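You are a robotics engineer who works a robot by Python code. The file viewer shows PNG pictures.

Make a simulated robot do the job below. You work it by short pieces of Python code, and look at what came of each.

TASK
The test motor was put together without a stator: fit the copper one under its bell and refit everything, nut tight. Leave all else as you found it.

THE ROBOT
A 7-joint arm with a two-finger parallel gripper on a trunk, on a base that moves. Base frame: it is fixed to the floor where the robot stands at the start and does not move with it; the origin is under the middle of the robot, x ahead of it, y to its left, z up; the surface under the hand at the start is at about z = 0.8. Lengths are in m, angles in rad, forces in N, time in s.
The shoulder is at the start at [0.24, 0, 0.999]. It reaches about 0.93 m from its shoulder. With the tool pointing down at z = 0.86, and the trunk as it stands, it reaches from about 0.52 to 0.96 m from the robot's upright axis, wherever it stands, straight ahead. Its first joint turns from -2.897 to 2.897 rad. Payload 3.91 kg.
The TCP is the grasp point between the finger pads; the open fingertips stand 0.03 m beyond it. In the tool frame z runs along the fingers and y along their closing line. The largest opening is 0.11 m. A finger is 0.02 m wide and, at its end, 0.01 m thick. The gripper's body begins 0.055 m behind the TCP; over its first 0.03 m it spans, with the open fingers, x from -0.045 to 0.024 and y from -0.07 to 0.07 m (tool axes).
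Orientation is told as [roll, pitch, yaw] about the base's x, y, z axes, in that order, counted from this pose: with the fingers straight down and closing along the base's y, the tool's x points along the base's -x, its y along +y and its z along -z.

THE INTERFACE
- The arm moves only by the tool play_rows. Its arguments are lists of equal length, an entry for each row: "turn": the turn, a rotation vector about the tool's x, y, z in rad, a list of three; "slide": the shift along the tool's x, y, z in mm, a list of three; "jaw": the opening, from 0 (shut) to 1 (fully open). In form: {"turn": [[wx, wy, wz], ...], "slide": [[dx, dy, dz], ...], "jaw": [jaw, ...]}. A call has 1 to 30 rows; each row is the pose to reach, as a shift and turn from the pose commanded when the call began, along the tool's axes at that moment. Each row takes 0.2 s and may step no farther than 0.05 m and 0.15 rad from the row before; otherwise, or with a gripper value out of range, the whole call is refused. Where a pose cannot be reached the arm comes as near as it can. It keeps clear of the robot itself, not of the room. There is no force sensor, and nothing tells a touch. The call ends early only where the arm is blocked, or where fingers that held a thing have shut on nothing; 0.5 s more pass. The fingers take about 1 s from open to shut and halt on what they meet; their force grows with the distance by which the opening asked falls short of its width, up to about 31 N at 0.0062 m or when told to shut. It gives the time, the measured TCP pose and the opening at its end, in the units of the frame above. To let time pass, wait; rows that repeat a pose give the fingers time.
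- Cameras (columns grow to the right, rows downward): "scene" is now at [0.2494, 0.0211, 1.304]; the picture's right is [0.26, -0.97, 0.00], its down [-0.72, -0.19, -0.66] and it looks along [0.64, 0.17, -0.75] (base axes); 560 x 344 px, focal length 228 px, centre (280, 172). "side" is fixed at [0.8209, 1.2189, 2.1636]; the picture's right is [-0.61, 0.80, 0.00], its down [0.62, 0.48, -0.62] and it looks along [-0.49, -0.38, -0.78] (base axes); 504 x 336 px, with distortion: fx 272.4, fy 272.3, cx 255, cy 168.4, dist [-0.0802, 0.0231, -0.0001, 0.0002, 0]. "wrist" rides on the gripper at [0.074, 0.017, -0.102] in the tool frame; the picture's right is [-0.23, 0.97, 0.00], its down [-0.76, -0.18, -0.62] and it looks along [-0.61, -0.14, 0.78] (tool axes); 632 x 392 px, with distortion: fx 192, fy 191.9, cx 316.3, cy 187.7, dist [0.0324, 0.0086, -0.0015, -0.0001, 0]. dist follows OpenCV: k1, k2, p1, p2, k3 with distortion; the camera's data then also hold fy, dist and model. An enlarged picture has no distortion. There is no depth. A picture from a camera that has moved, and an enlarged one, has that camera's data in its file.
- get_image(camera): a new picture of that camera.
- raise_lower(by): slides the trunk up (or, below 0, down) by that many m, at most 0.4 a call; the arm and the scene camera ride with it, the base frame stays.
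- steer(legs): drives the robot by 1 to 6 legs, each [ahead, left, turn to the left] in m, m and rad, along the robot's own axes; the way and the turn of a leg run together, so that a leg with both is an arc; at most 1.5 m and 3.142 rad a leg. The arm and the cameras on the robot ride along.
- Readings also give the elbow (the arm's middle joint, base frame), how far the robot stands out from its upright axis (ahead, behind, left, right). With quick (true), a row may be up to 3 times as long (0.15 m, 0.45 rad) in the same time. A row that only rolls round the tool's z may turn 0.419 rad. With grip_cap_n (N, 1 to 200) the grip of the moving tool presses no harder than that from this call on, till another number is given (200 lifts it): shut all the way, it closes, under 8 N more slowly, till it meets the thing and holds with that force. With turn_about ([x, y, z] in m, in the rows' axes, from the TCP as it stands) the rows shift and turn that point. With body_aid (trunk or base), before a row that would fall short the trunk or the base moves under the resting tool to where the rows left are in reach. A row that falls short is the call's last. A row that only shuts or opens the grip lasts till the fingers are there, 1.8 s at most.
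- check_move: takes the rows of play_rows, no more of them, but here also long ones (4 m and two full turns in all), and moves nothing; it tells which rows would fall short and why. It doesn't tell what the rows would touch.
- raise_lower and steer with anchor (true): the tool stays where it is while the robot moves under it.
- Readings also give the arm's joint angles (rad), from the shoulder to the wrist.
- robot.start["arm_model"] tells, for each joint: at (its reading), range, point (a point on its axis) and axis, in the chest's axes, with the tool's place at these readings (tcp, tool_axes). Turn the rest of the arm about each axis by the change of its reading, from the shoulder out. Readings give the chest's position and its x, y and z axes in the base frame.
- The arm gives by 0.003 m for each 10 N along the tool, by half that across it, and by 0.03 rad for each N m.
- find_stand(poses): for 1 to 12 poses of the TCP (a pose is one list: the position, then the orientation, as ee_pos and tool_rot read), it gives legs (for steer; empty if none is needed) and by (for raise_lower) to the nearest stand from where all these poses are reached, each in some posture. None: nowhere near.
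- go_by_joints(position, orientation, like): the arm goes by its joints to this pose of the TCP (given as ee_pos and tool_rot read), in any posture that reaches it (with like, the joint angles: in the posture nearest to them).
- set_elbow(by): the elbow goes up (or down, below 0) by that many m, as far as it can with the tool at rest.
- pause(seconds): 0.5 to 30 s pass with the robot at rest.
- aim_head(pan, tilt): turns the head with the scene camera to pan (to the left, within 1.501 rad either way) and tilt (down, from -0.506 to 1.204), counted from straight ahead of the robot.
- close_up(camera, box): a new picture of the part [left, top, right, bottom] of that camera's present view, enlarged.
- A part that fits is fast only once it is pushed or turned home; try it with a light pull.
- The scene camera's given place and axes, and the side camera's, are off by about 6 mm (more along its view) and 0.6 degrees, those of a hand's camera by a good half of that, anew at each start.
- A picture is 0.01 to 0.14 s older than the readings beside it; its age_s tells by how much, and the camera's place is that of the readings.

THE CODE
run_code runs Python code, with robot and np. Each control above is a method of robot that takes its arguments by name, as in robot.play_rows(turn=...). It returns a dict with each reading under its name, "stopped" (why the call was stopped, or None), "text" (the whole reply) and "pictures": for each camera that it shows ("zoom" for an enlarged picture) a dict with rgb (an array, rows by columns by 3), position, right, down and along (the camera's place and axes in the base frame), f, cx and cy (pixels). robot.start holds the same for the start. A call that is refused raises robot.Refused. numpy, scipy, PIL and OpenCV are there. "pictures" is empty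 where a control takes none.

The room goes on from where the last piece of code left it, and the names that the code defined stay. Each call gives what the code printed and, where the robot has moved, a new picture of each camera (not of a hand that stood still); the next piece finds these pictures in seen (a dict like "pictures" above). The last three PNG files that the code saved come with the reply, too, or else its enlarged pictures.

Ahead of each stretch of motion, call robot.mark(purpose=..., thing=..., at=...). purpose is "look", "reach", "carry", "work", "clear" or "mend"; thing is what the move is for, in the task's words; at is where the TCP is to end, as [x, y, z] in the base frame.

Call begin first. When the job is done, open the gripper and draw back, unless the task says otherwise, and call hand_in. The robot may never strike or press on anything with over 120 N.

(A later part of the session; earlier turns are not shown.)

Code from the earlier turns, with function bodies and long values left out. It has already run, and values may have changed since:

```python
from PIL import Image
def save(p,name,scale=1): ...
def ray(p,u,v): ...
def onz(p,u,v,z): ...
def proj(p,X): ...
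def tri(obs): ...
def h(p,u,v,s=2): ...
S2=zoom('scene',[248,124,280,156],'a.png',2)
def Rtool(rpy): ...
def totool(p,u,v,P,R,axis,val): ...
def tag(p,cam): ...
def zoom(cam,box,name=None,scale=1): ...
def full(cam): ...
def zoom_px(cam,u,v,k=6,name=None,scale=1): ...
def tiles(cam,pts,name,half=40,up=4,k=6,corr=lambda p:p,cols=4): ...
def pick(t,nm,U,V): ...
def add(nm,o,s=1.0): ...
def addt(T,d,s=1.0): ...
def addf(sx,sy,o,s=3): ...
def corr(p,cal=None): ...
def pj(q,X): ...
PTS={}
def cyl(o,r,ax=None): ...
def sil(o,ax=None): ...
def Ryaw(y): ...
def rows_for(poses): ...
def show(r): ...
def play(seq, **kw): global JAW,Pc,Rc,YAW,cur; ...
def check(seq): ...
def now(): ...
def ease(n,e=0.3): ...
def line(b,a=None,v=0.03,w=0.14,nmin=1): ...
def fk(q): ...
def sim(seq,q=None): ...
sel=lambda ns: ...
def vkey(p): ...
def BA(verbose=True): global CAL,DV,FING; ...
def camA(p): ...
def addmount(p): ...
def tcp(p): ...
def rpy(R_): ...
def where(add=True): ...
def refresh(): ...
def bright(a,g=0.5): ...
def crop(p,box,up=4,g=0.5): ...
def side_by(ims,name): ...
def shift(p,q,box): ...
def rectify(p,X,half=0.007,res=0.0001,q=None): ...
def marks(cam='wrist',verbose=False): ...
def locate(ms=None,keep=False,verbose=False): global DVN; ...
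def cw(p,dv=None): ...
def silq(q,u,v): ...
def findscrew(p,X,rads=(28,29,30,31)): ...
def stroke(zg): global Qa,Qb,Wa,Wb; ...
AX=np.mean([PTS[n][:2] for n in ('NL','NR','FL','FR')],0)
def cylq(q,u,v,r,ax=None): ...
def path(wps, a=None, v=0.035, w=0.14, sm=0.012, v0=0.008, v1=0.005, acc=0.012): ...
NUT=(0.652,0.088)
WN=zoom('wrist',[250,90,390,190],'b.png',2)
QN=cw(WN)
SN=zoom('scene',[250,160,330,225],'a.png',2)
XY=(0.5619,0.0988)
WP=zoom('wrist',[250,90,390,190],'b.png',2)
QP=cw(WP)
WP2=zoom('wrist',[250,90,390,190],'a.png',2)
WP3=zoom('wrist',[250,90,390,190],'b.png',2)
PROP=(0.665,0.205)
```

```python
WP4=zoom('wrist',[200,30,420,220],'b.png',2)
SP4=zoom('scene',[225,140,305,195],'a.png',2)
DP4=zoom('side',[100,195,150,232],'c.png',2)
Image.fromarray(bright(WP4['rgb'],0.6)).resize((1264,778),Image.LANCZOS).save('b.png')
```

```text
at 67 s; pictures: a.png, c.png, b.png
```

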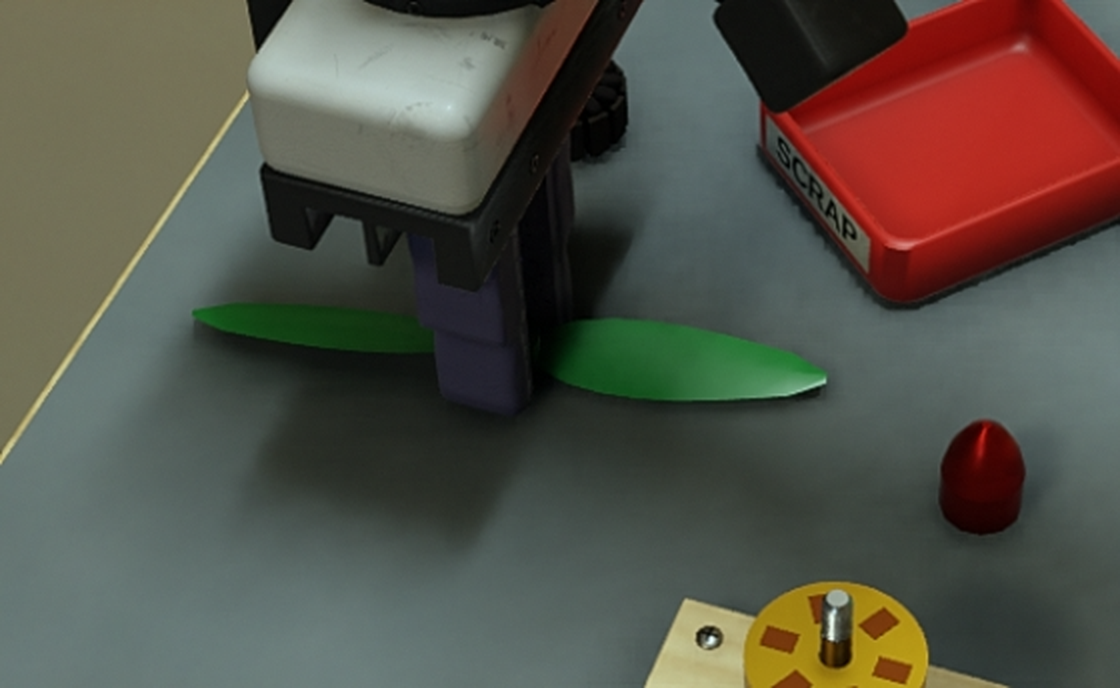

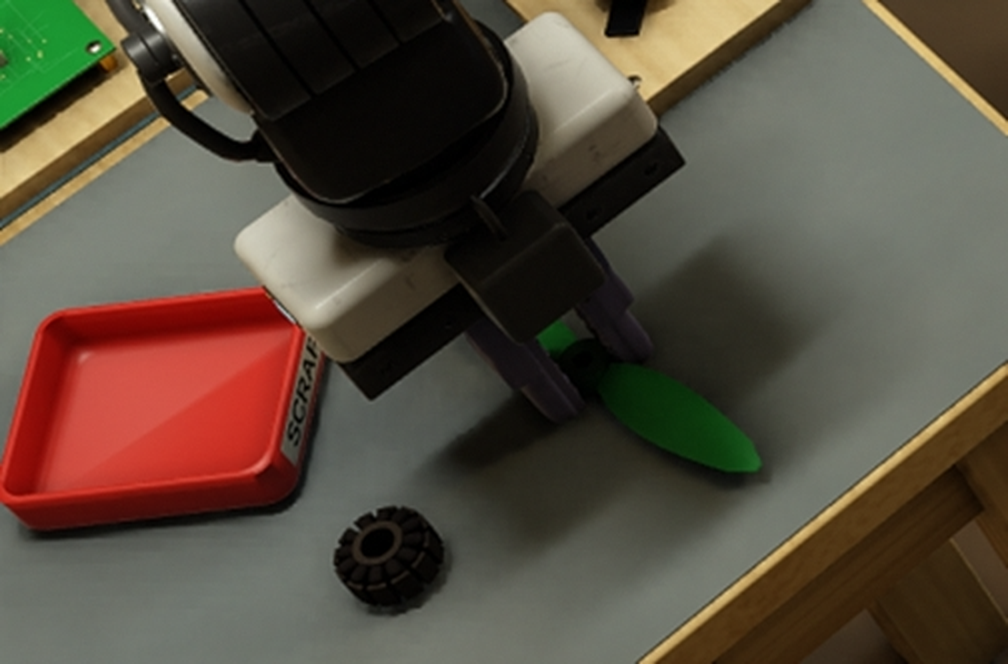

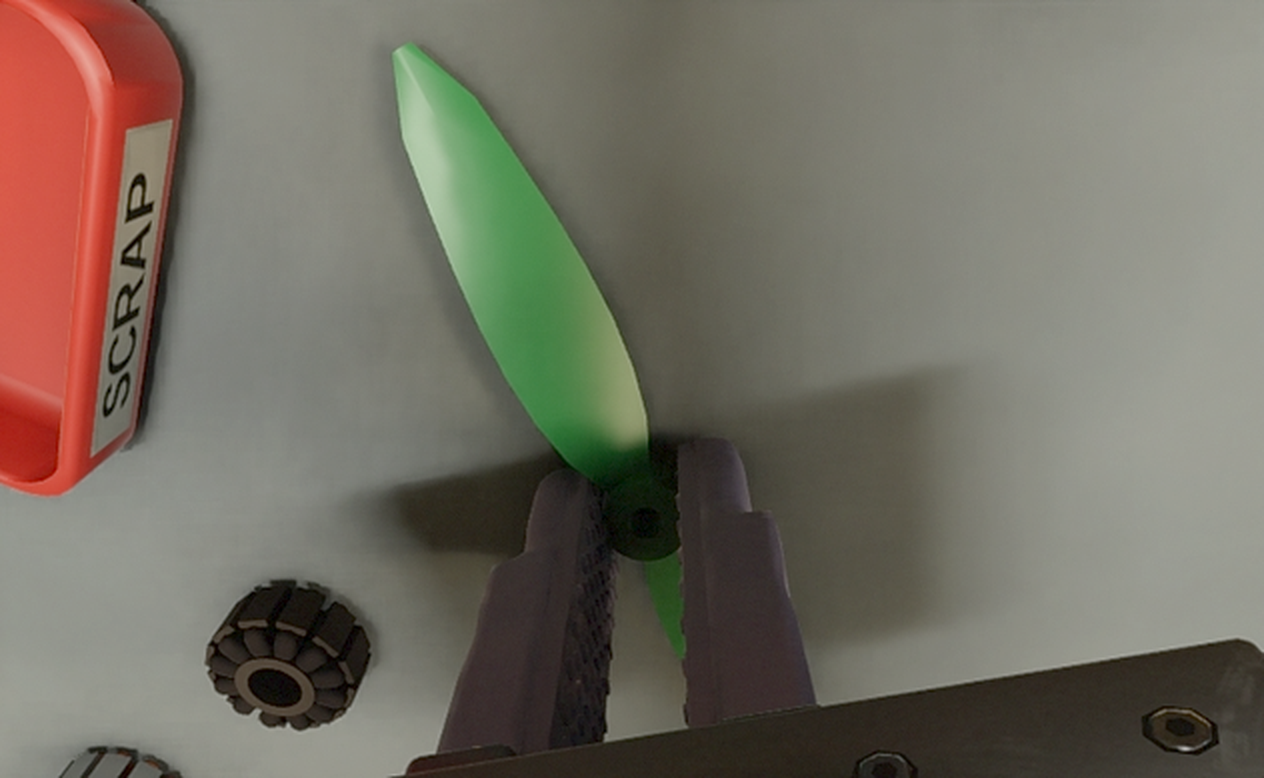

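```python
def tric(os): return tri([(corr(o[0]),o[1],o[2]) for o in os])
print(tric([h(WP4,402,47),h(SP4,826,378)]),tric([h(DP4,760,468),h(SP4,194,314)]))
print(onz(corr(WP4),*h(WP4,645,522)[1:],0.808),onz(corr(WP4),*h(WP4,402,47)[1:],0.803),onz(corr(SP4),*h(SP4,194,314)[1:],0.803),onz(corr(SP4),*h(SP4,826,378)[1:],0.803))
WP5=zoom('wrist',[250,90,390,190])
side_by([crop(p,(220,170,360,320),4,0.4) for p in (WP3,WP5)],'b.png')
SB=zoom('scene',[268,180,308,212],'c.png',2)
WBu=zoom('wrist',[160,165,265,235],'a.png',2)
```

```text
(array([0.6742, 0.1283, 0.8048]), [0.00019250523357872948, 0.0001925052335786255]) (array([0.6551, 0.2791, 0.8038]), [0.00022583833828262735, 0.00022583833828247724])
[0.6645 0.2028 0.808 ] [0.6746 0.1284 0.803 ] [0.656  0.2794 0.803 ] [0.6759 0.1285 0.803 ]
at 67 s; pictures: b.png, c.png, a.png
```

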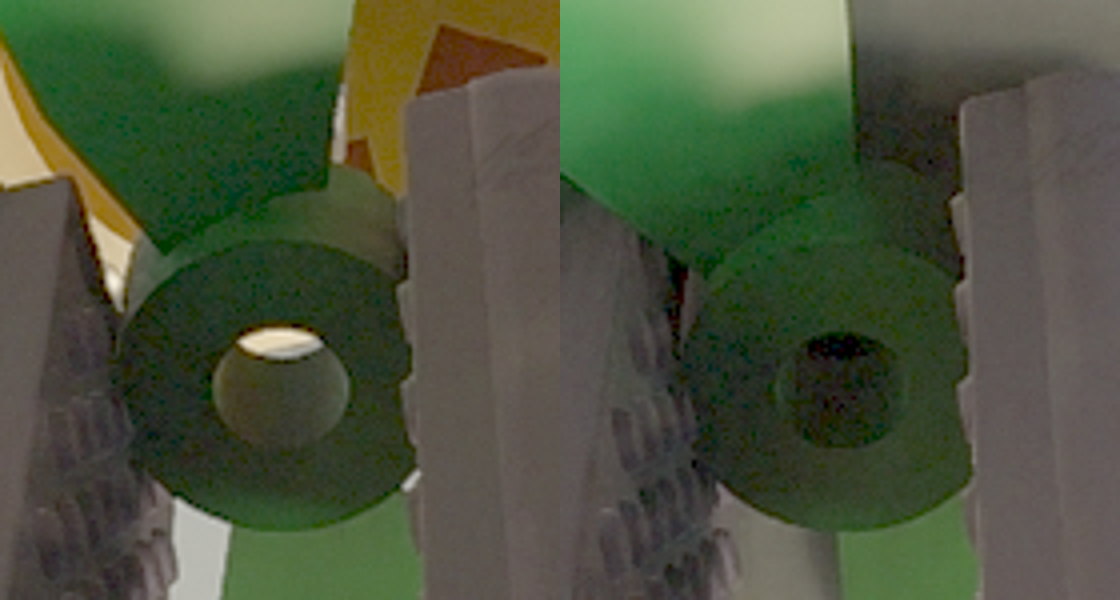

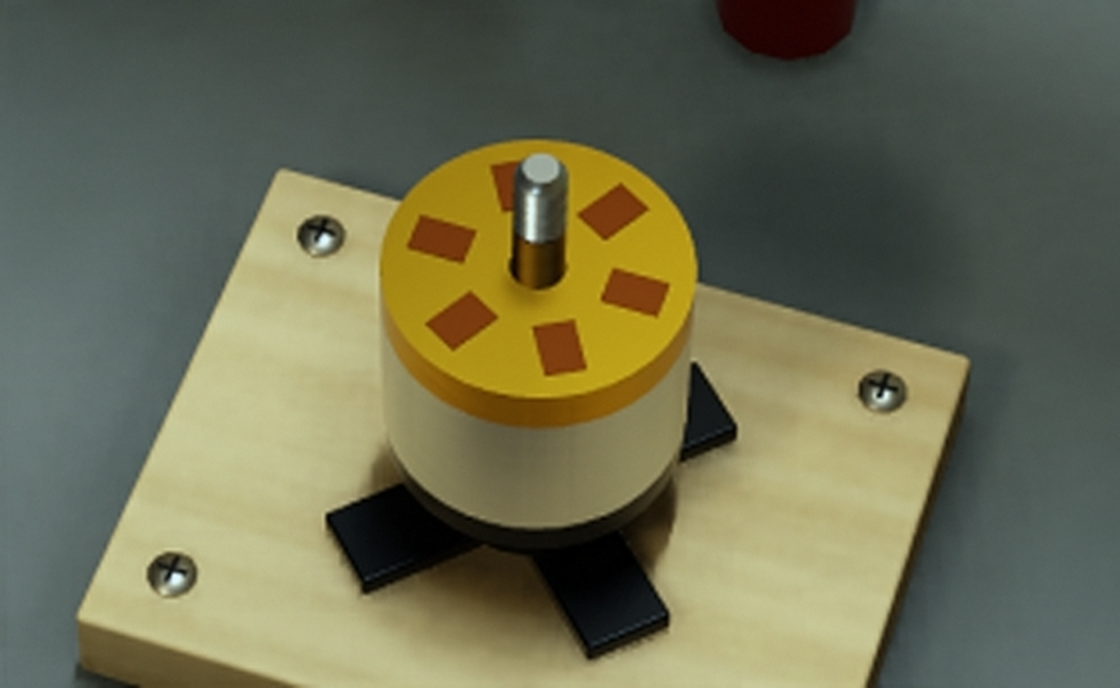

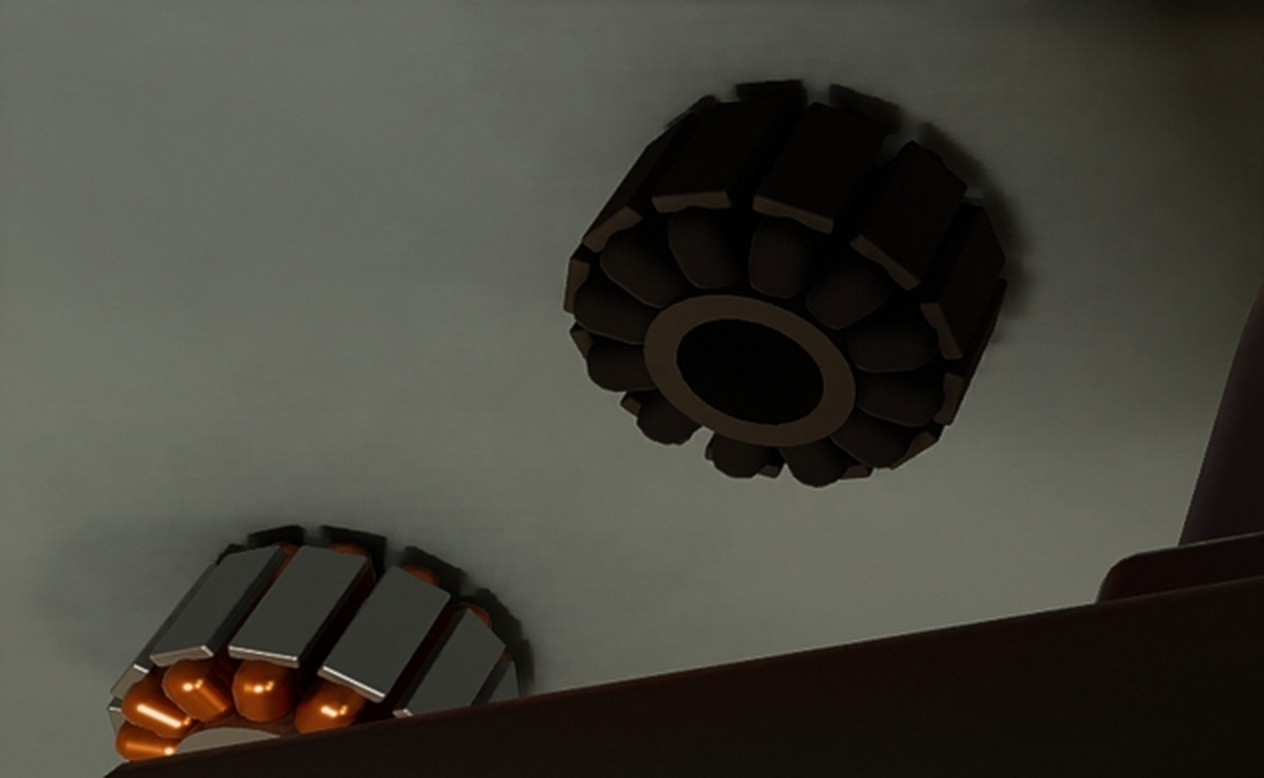

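```python
add('burnt',h(WBu,750,371))
robot.mark(purpose='clear',thing='propeller',at=[*PROP,0.87])
r=play([(*PROP,0.8303,1.508,0.16),(*PROP,0.8303,1.508,0.3)])
WP6=zoom('wrist',[200,30,420,220])
robot.mark(purpose='reach',thing='bell',at=[float(AX[0]),float(AX[1]),0.863])
XY=(0.5620,0.0992)
r=play(path([(*PROP,0.86,1.508,0.3),(0.645,0.185,0.905,1.508,0.4),(*XY,0.925,1.508,0.48),(*XY,0.863,1.508,0.48)]))
where();locate(keep=True)
WB=zoom('wrist',[250,90,390,190],'b.png',2);QB=cw(WB)
SB=zoom('scene',[225,150,325,225],'a.png',2)
DB=zoom('side',[100,170,150,207],'c.png',2)
```

```text
t 68.0 pos [0.6656, 0.2033, 0.8307] rot [0.0, -0.001, 1.505] w 0.0326 q [0.511, 1.792, -1.632, 1.913, 1.758, -1.44, -0.122] stopped None cmd [0.665  0.205  0.8303]
t 71.0 pos [0.5607, 0.0989, 0.8633] rot [-0.001, -0.003, 1.507] w 0.0526 q [0.913, 1.829, -1.459, 2.349, 1.833, -1.464, -0.068] stopped None cmd [0.562  0.0992 0.863 ]
TCP [0.5621 0.0981 0.864 ] rpy [-0.0002 -0.004   1.5057] err mm [ 0.1 -1.1  1. ] tips [0.5621 0.0982 0.834 ]
LOC ['NL', 'NR', 'FR', 'pNL'] res 1.4 TCP [0.5618 0.0984 0.8632] rpy [-0.0003 -0.004   1.5065] err mm [-0.2 -0.8  0.2] tips [0.5618 0.0985 0.8332]
at 71 s; pictures: scene, wrist, side, b.png, a.png, c.png
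```

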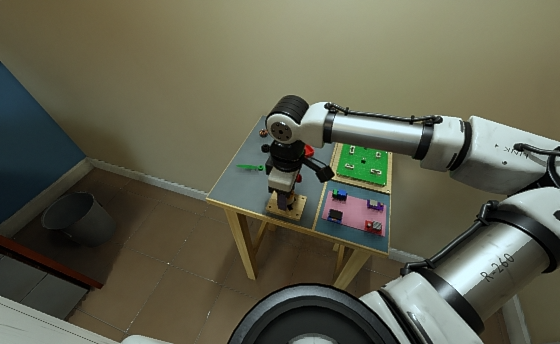

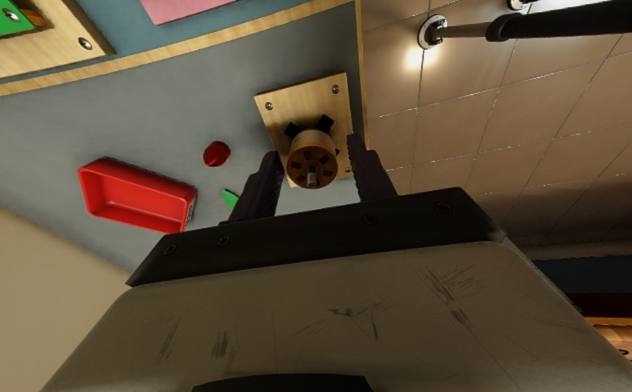

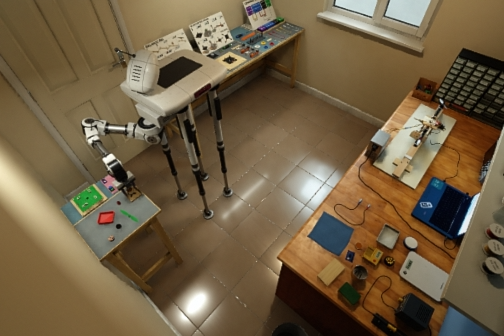

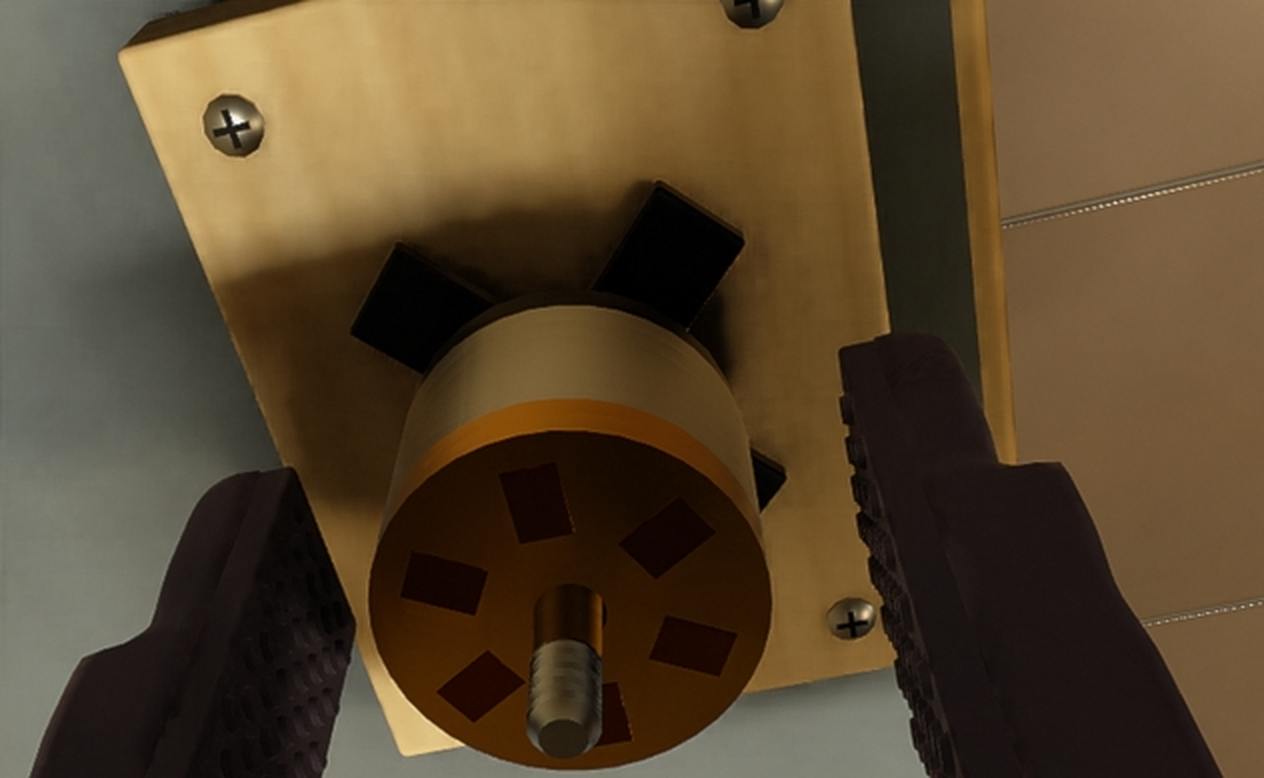

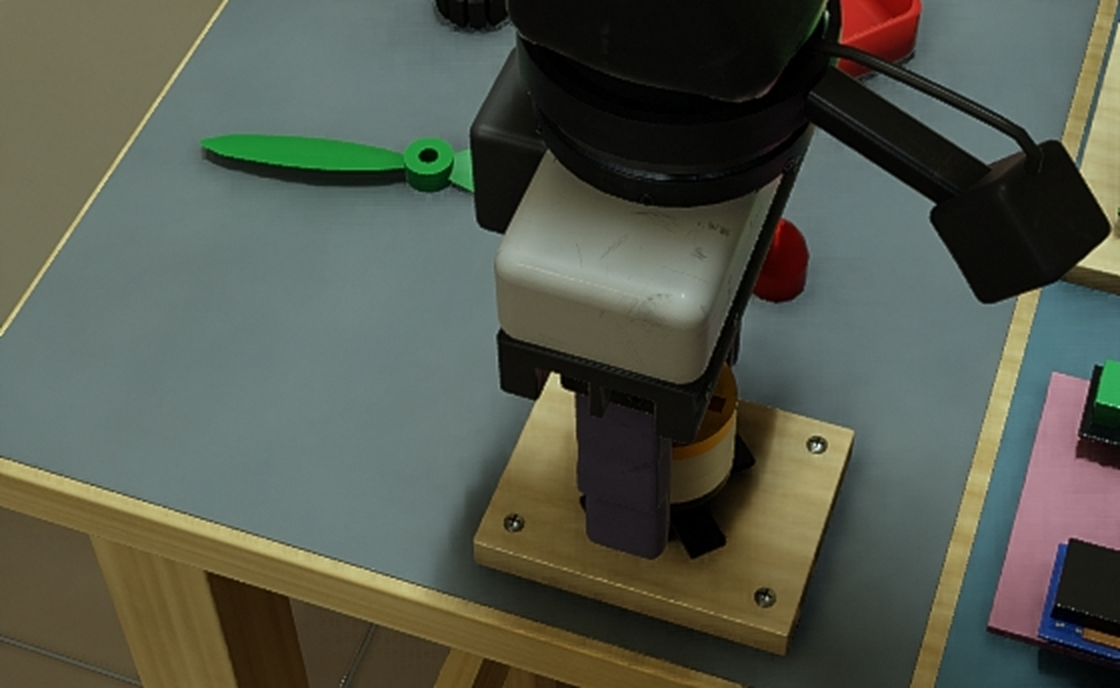

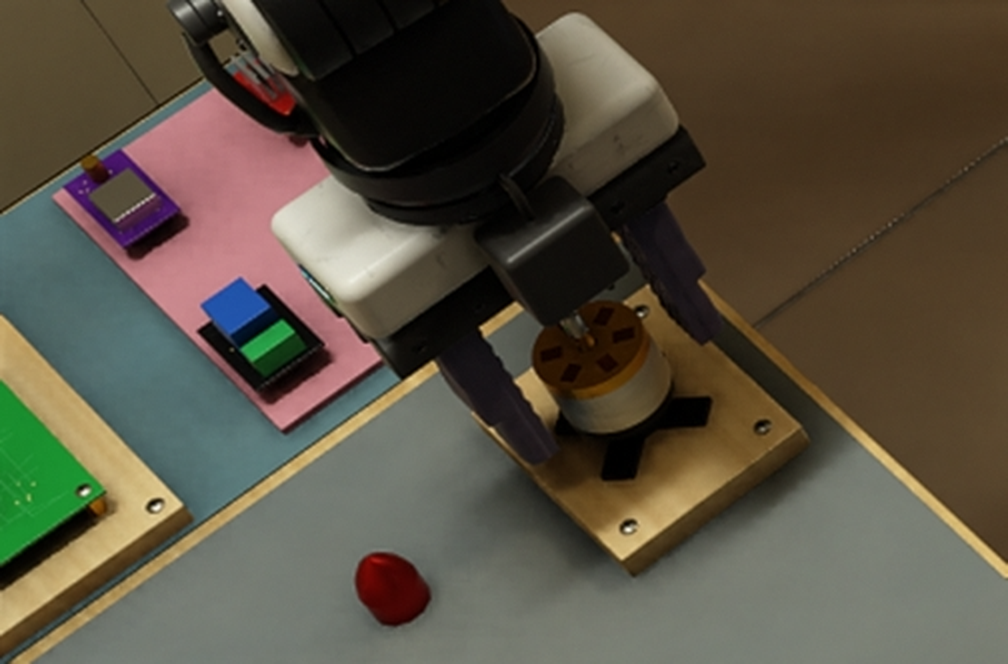

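```python
add('shaft',h(WB,563,738));add('shaft',h(WP,581,580))
print('shaft',silq(QB,*h(WB,563,738)[1:]),'bell bottom',cylq(QB,*h(WB,578,305)[1:],0.0177),'top',cylq(QB,*h(WB,574,431)[1:],0.0177))
r=play([(0.5623,0.0991,0.863,1.508,0.42),(0.5623,0.0991,0.863,1.508,0.0)])
where();PGB,RGB=locate(keep=True)
WB2=zoom('wrist',[250,95,390,195],'a.png',2);QB2=cw(WB2)
robot.mark(purpose='carry',thing='bell',at=[0.5626,0.098,0.925])
r=play(path([(0.5619,0.0991,0.925,1.508,0)],v=0.012,v0=0.004,v1=0.012,acc=0.005))
where();locate(keep=True)
WB3=zoom('wrist',[250,95,390,195],'b.png',2);QB3=cw(WB3)
SB3=zoom('scene',[250,160,330,225],'c.png',2)
```

```text
shaft [0.5628 0.0981 0.8725] bell bottom [0.5569 0.0813 0.8282] top [0.5569 0.0814 0.8545]
t 72.3 pos [0.5625, 0.0993, 0.8624] rot [-0.001, -0.003, 1.507] w 0.0347 q [0.913, 1.829, -1.459, 2.346, 1.833, -1.466, -0.073] stopped None cmd [0.5623 0.0991 0.863 ]
TCP [0.5626 0.0981 0.8634] rpy [-0.0006 -0.0021  1.5064] err mm [ 0.3 -1.   0.4] tips [0.5627 0.0981 0.8334]
LOC ['NR', 'FR', 'pNL'] res 0.2 TCP [0.5629 0.0978 0.8631] rpy [-0.0009 -0.0023  1.5063] err mm [ 0.6 -1.3  0.1] tips [0.5629 0.0979 0.8331]
t 74.3 pos [0.5625, 0.0976, 0.9252] rot [-0.001, -0.003, 1.507] w 0.0347 q [0.935, 1.899, -1.304, 2.29, 1.99, -1.545, -0.113] stopped None cmd [0.5619 0.0991 0.925 ]
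TCP [0.5624 0.0978 0.924 ] rpy [ 0.0018 -0.0045  1.5083] err mm [ 0.5 -1.3 -1. ] tips [0.5623 0.0979 0.894 ]
LOC ['NR', 'FR', 'pNL'] res 0.6 TCP [0.5633 0.0972 0.9253] rpy [-0.0005 -0.0034  1.5068] err mm [ 1.4 -1.9  0.3] tips [0.5633 0.0973 0.8953]
at 74 s; pictures: scene, wrist, side, a.png, b.png, c.png
```

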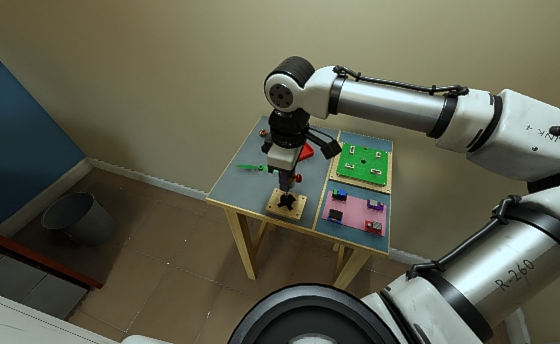

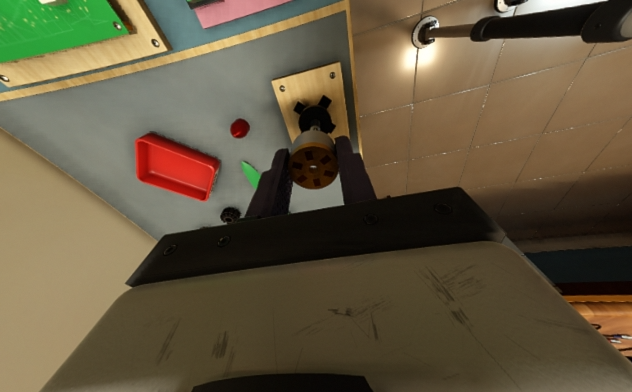

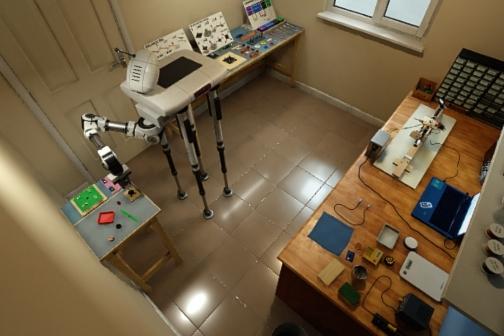

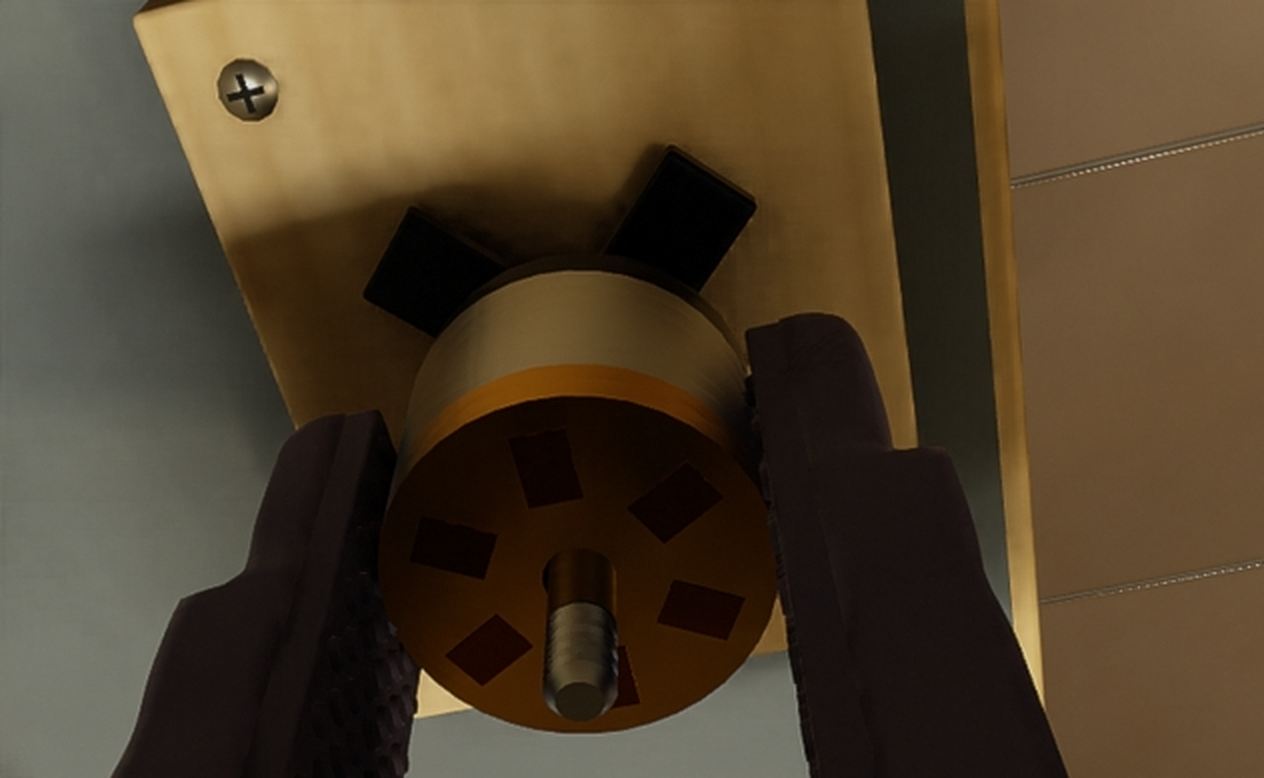

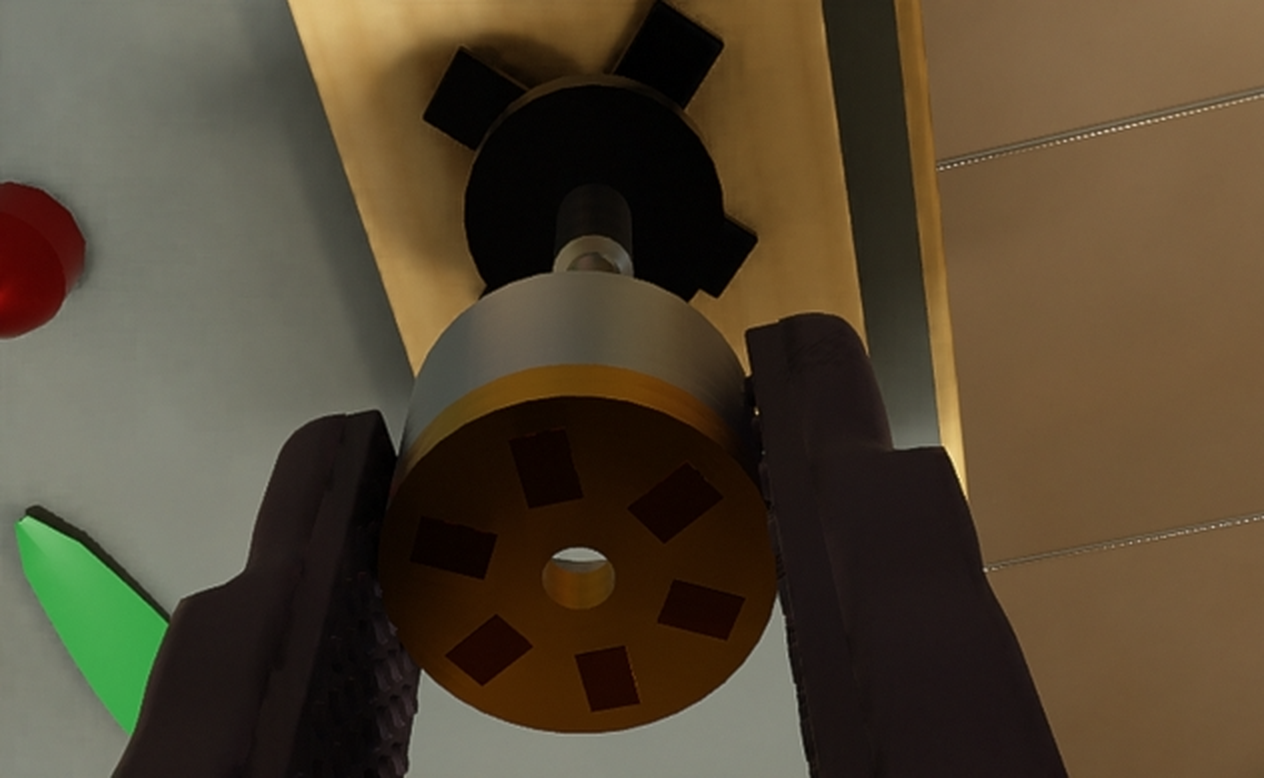

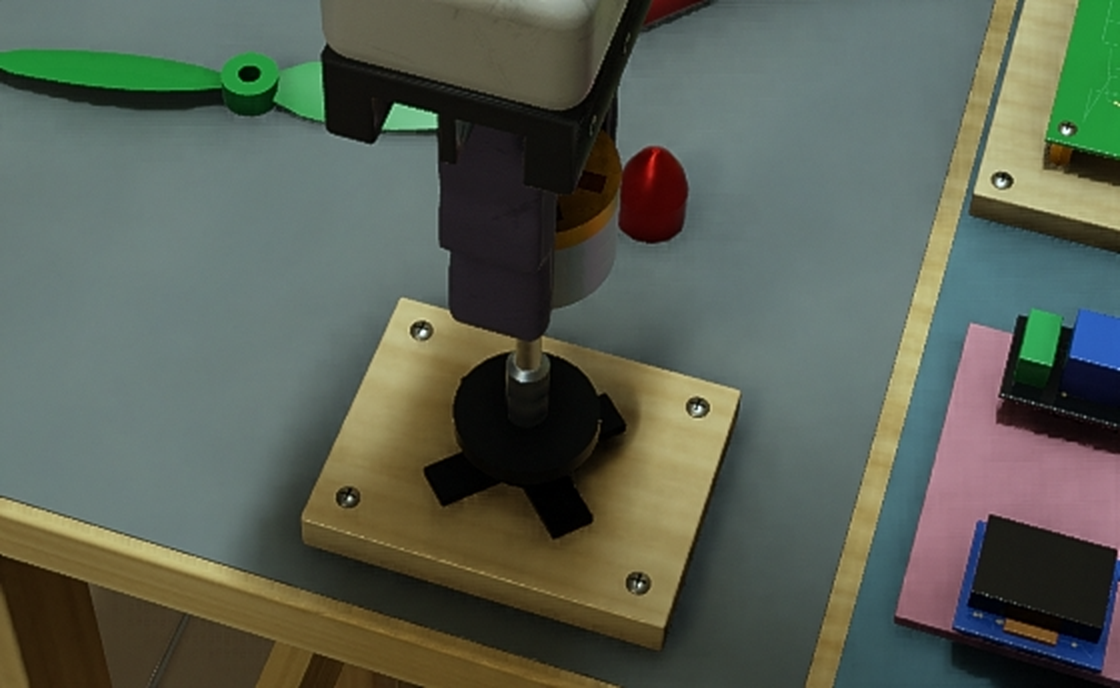

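```python
BELL=(0.585,0.205)
robot.mark(purpose='carry',thing='bell',at=[*BELL,0.8335])
r=play(path([(0.58,0.19,0.912,1.508,0),(*BELL,0.875,1.508,0),(*BELL,0.836,1.508,0)])+[(*BELL,0.833,1.508,0)])
where()
def loc(**k):
    global DVN
    ms=marks()
    if ms: return locate(ms,**k)
    DVN=np.zeros(6);print('no marks');return tcp(full('wrist'))
loc(keep=True)
WB4=zoom('wrist',[250,95,390,195],'b.png',2);QB4=cw(WB4)
SB4=zoom('scene',[268,180,308,212],'a.png',2)
DB4=zoom('side',[100,170,150,207],'c.png',2)
```

```text
t 76.8 pos [0.5843, 0.2045, 0.8336] rot [-0.001, -0.003, 1.507] w 0.0347 q [0.553, 1.785, -1.574, 2.155, 1.747, -1.447, 0.084] stopped None cmd [0.585 0.205 0.833]
TCP [0.5848 0.2043 0.8341] rpy [ 0.0011 -0.0037  1.5056] err mm [-0.2 -0.7  1.1] tips [0.5848 0.2045 0.8041]
LOC ['NL', 'FL'] res 0.3 TCP [0.5853 0.2042 0.8341] rpy [-0.0001 -0.0033  1.5062] err mm [ 0.3 -0.8  1.1] tips [0.5853 0.2043 0.8041]
at 77 s; pictures: scene, wrist, side, b.png, a.png, c.png
```

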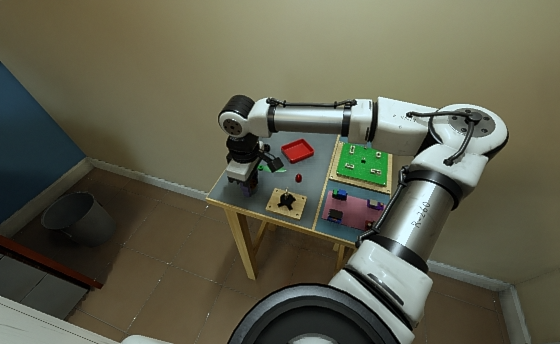

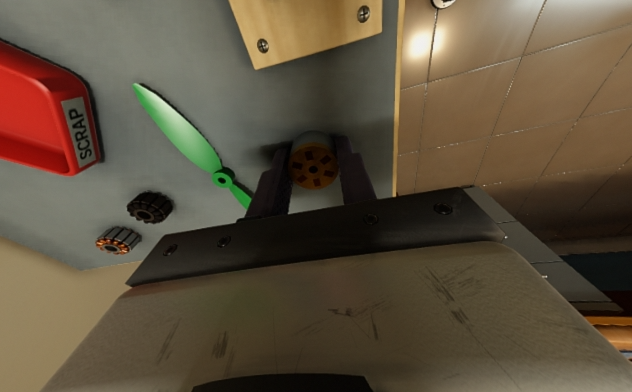

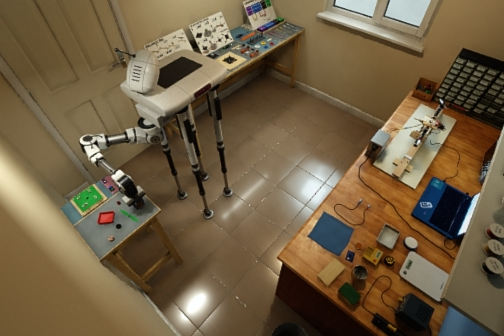

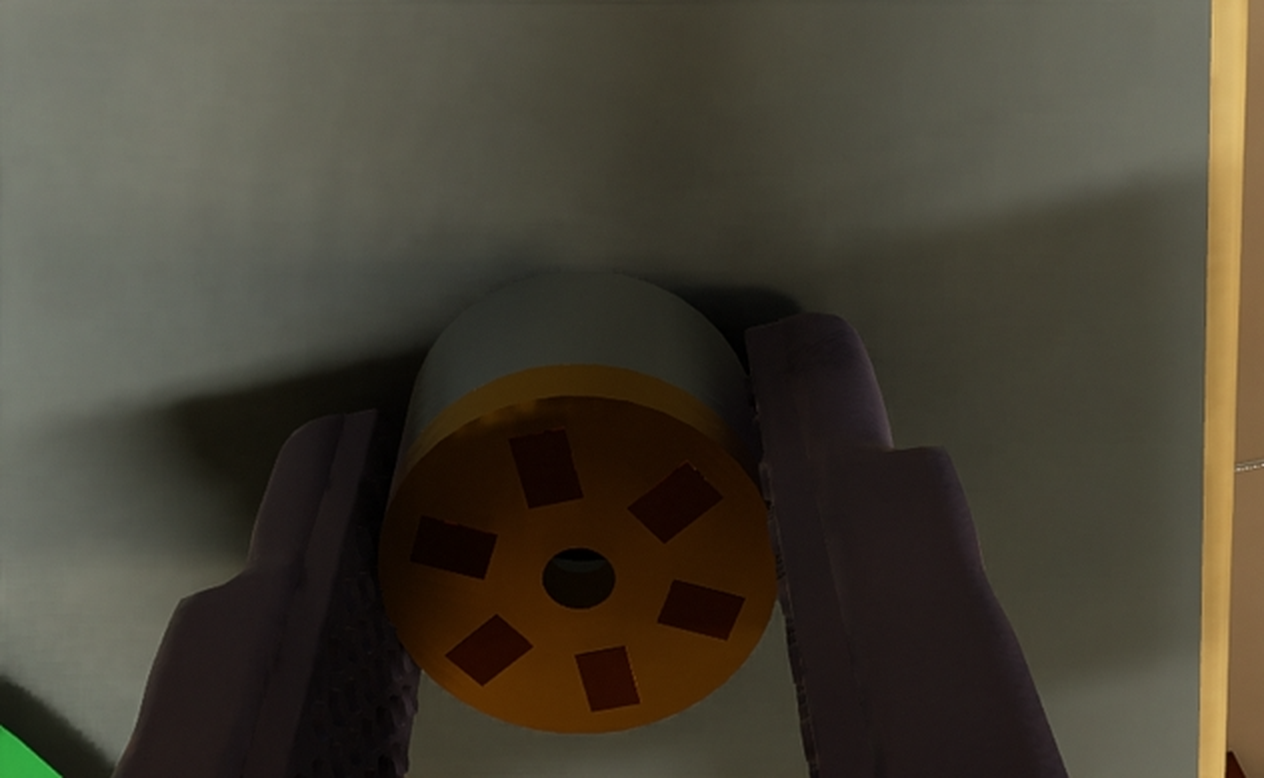

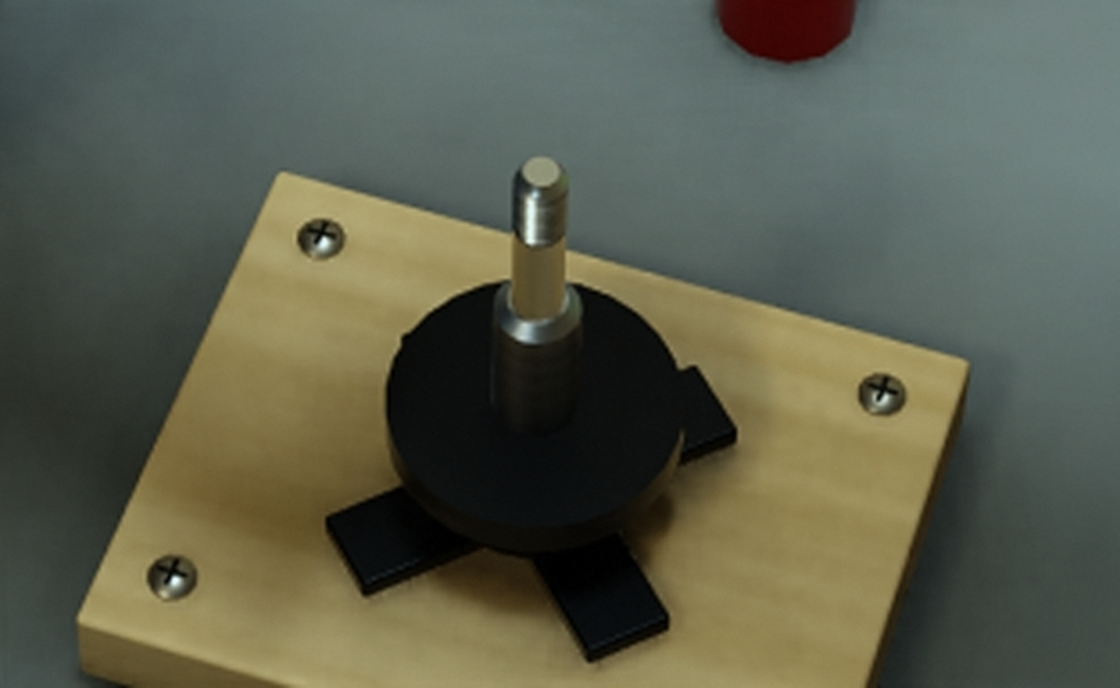

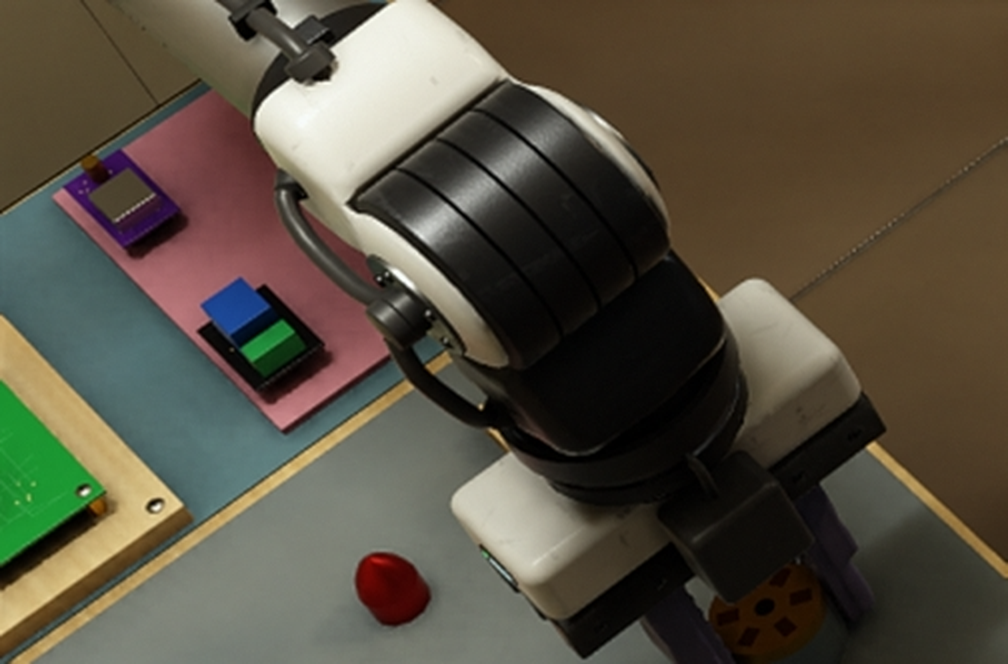

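```python
WC=zoom('wrist',[80,185,185,260],'b.png',2)
print('seat top',cyl(h(SB4,537,527),0.0175),'r',sil(h(SB4,386,405)),sil(h(SB4,683,420)),'tube r',sil(h(SB4,494,330)),sil(h(SB4,582,330)),'tube foot',cyl(h(SB4,535,434),0.005),'tube top',cyl(h(SB4,537,345),0.005),cyl(h(SB4,538,320),0.003))
im,g=rectify(S2,PTS['cu']-[0,0,0.002],half=0.02,res=0.00007)
im2,g=rectify(WC,PTS['cu']-[0,0,0.002],half=0.02,res=0.00007,q=cw(WC))
side_by([Image.fromarray(bright(i,0.7)) for i in (im,im2)],'a.png')
```

```text
seat top [0.5458 0.0935 0.8285] r (0.0173, 0.8278) (0.0174, 0.8267) tube r (0.0049, 0.8423) (0.0052, 0.8429) tube foot [0.5578 0.0968 0.8288] tube top [0.5578 0.0969 0.8466] [0.5597 0.0973 0.8486]
at 77 s; pictures: b.png, a.png
```

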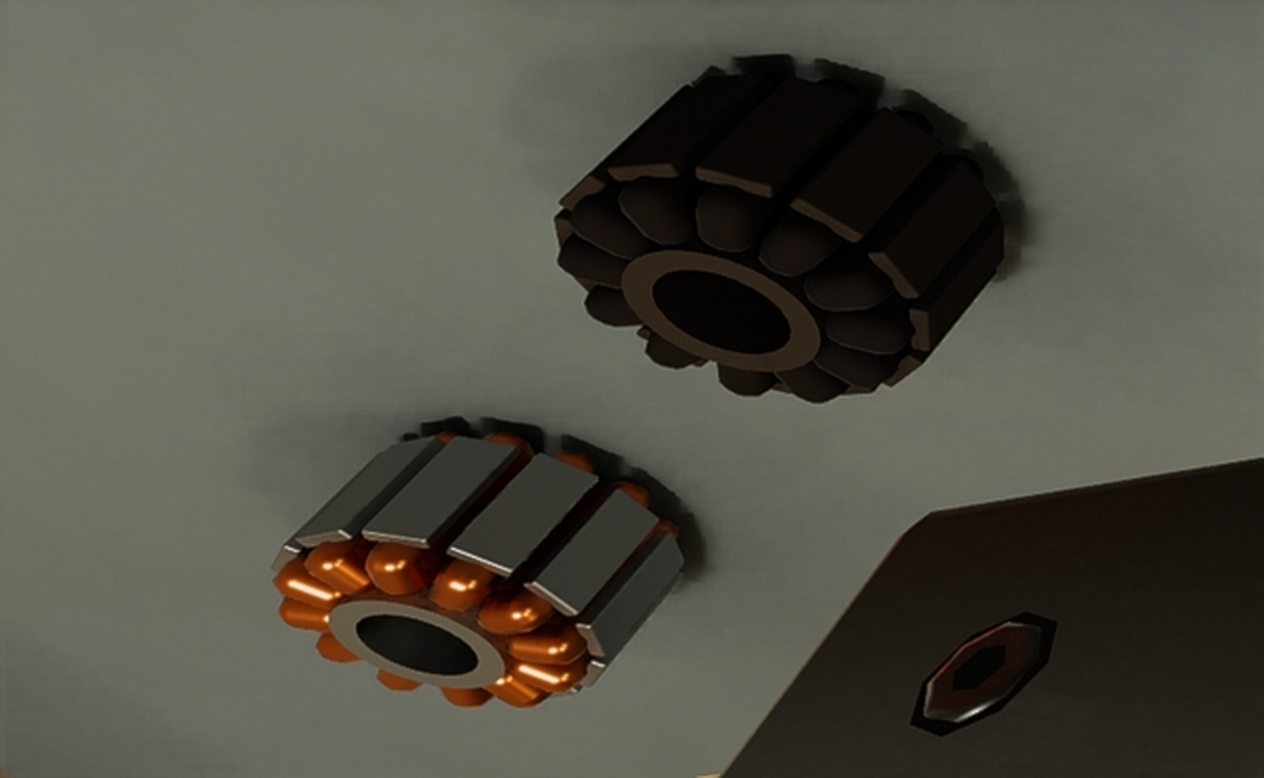

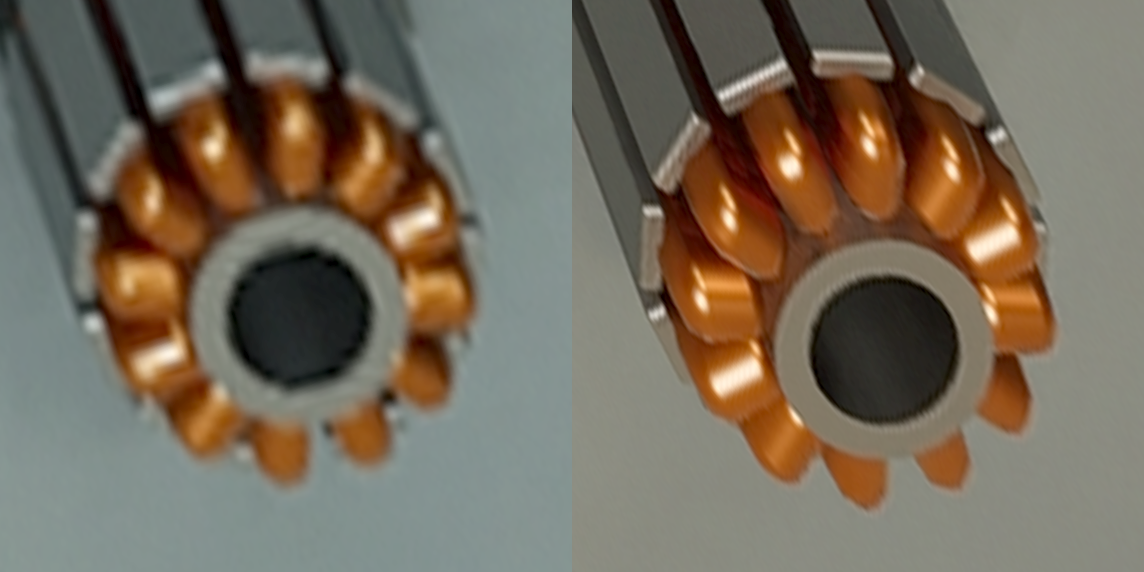

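```python
add('cu',h(WC,417,645));add('burnt',h(WC,721,311))
BA(['cu','burnt','shaft','tip0'])
AX=np.mean([PTS[n][:2] for n in ('NL','NR','FL','FR')],0)
CU=PTS['cu'][:2]+[-0.0004,0.0011]
pp=path([(*BELL,0.875,1.508,0.48),(0.63,0.212,0.895,1.51,0.46),(0.79,0.24,0.895,1.53,0.43),(*CU,0.868,1.53,0.43),(*CU,0.8325,1.53,0.43)])
print(check(pp))
robot.mark(purpose='clear',thing='bell',at=[*BELL,0.875])
r=play([(*BELL,0.8335,1.508,0.34),(*BELL,0.8335,1.508,0.48)])
robot.mark(purpose='reach',thing='copper stator',at=[float(CU[0]),float(CU[1]),0.832])
r=play(path([(*BELL,0.875,1.508,0.48),(0.63,0.212,0.895,1.51,0.46),(0.79,0.24,0.895,1.53,0.43),(*CU,0.868,1.53,0.43),(*CU,0.8325,1.53,0.43)]))
where();loc()
WC2=zoom('wrist',[250,95,390,195],'b.png',2);QC2=cw(WC2)
SC2=zoom('scene',[220,110,320,200],'a.png',2)
```

```text
rms 0.49829177292261584
{'scene': array([-0.0047,  0.0045,  0.0007, -0.0042, -0.0124, -0.0057]), 'side': array([ 0.0018, -0.0007, -0.0001,  0.0002,  0.0022,  0.0031]), 'wrist': array([ 0.002 ,  0.0036, -0.0009,  0.0008,  0.0005, -0.0014])} 
fing [0.0097 0.0006 0.0301 0.0002] sd wrist [0.0002 0.0006 0.0008 0.0014 0.0015 0.0017]
dv mm/mrad
 [[-0.41 -0.06  1.27 -0.48  0.25 -1.13]
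 [-0.94 -0.    0.51 -0.76 -0.19  1.36]
 [-0.11  0.76 -0.34 -0.15 -0.17  0.2 ]
 [-0.13  1.1   0.4  -0.07  0.04  0.79]
 [ 0.17 -0.54  1.16  0.2  -0.21 -0.73]
 [-0.69  0.07 -0.23  0.03 -0.1  -0.61]
 [-0.21 -0.66 -0.82  0.44  0.08 -0.29]
 [ 0.23  0.46 -0.25  0.1  -0.09 -0.47]
 [-1.53 -0.86  0.63  0.16 -0.82  0.88]
 [ 0.19  0.95 -0.04 -0.26  0.17 -0.42]
 [-0.26 -0.77 -0.15  0.33 -0.07  0.3 ]
 [-0.45  0.56  0.67 -0.29 -0.26  0.02]
 [-0.3  -1.14 -0.48  0.54 -0.42  0.16]
 [ 0.16  0.39 -1.24  0.12 -0.97  0.75]
 [-0.35 -0.64 -0.46  0.27  0.26 -0.43]
 [-0.49  0.74 -0.26 -0.32 -0.28 -0.13]
 [ 0.52 -0.21  0.97 -0.12  0.93 -0.54]
 [-0.09 -0.12  0.41 -0.11  0.27  0.26]
 [-0.72  0.81 -1.14 -0.06 -1.48  0.37]
 [-0.34  0.06  0.29  0.16  0.47 -0.38]]
burnt [0.7449 0.2134 0.8164] [0.0008 0.0006 0.0012]
cu [0.8139 0.2436 0.8162] [0.001  0.0007 0.0012]
shaft [0.5626 0.0979 0.8727] [0.0003 0.0008 0.0015]
tip0 [0.5625 0.0982 0.8909] [0.0002 0.0002 0.001 ]
fres [ 0.8 -0.   0.8 -1.9 -0.4  0.3  0.  -0.1 -0.9 -0.1 -0.7  0.1  0.1  0.1
  0.7 -0.2  0.6  0.6 -0.2 -0.1  0.8 -0.3  1.   0.8]
axis [0.5625 0.0983 0.8107]
every row is in reach
t 77.8 pos [0.5859, 0.2051, 0.835] rot [-0.001, -0.003, 1.507] w 0.0529 q [0.553, 1.785, -1.573, 2.155, 1.749, -1.449, 0.084] stopped None cmd [0.585  0.205  0.8335]
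t 81.2 pos [0.8142, 0.2431, 0.8325] rot [-0.001, -0.005, 1.523] w 0.0471 q [0.229, 1.7, -1.646, 1.255, 1.719, -1.536, -0.504] stopped None cmd [0.8135 0.2447 0.8325]
TCP [0.8139 0.2422 0.8321] rpy [ 0.001  -0.0045  1.5241] err mm [ 0.4 -2.4 -0.4] tips [0.8139 0.2424 0.8021]
no marks
at 81 s; pictures: scene, wrist, side, b.png, a.png
```

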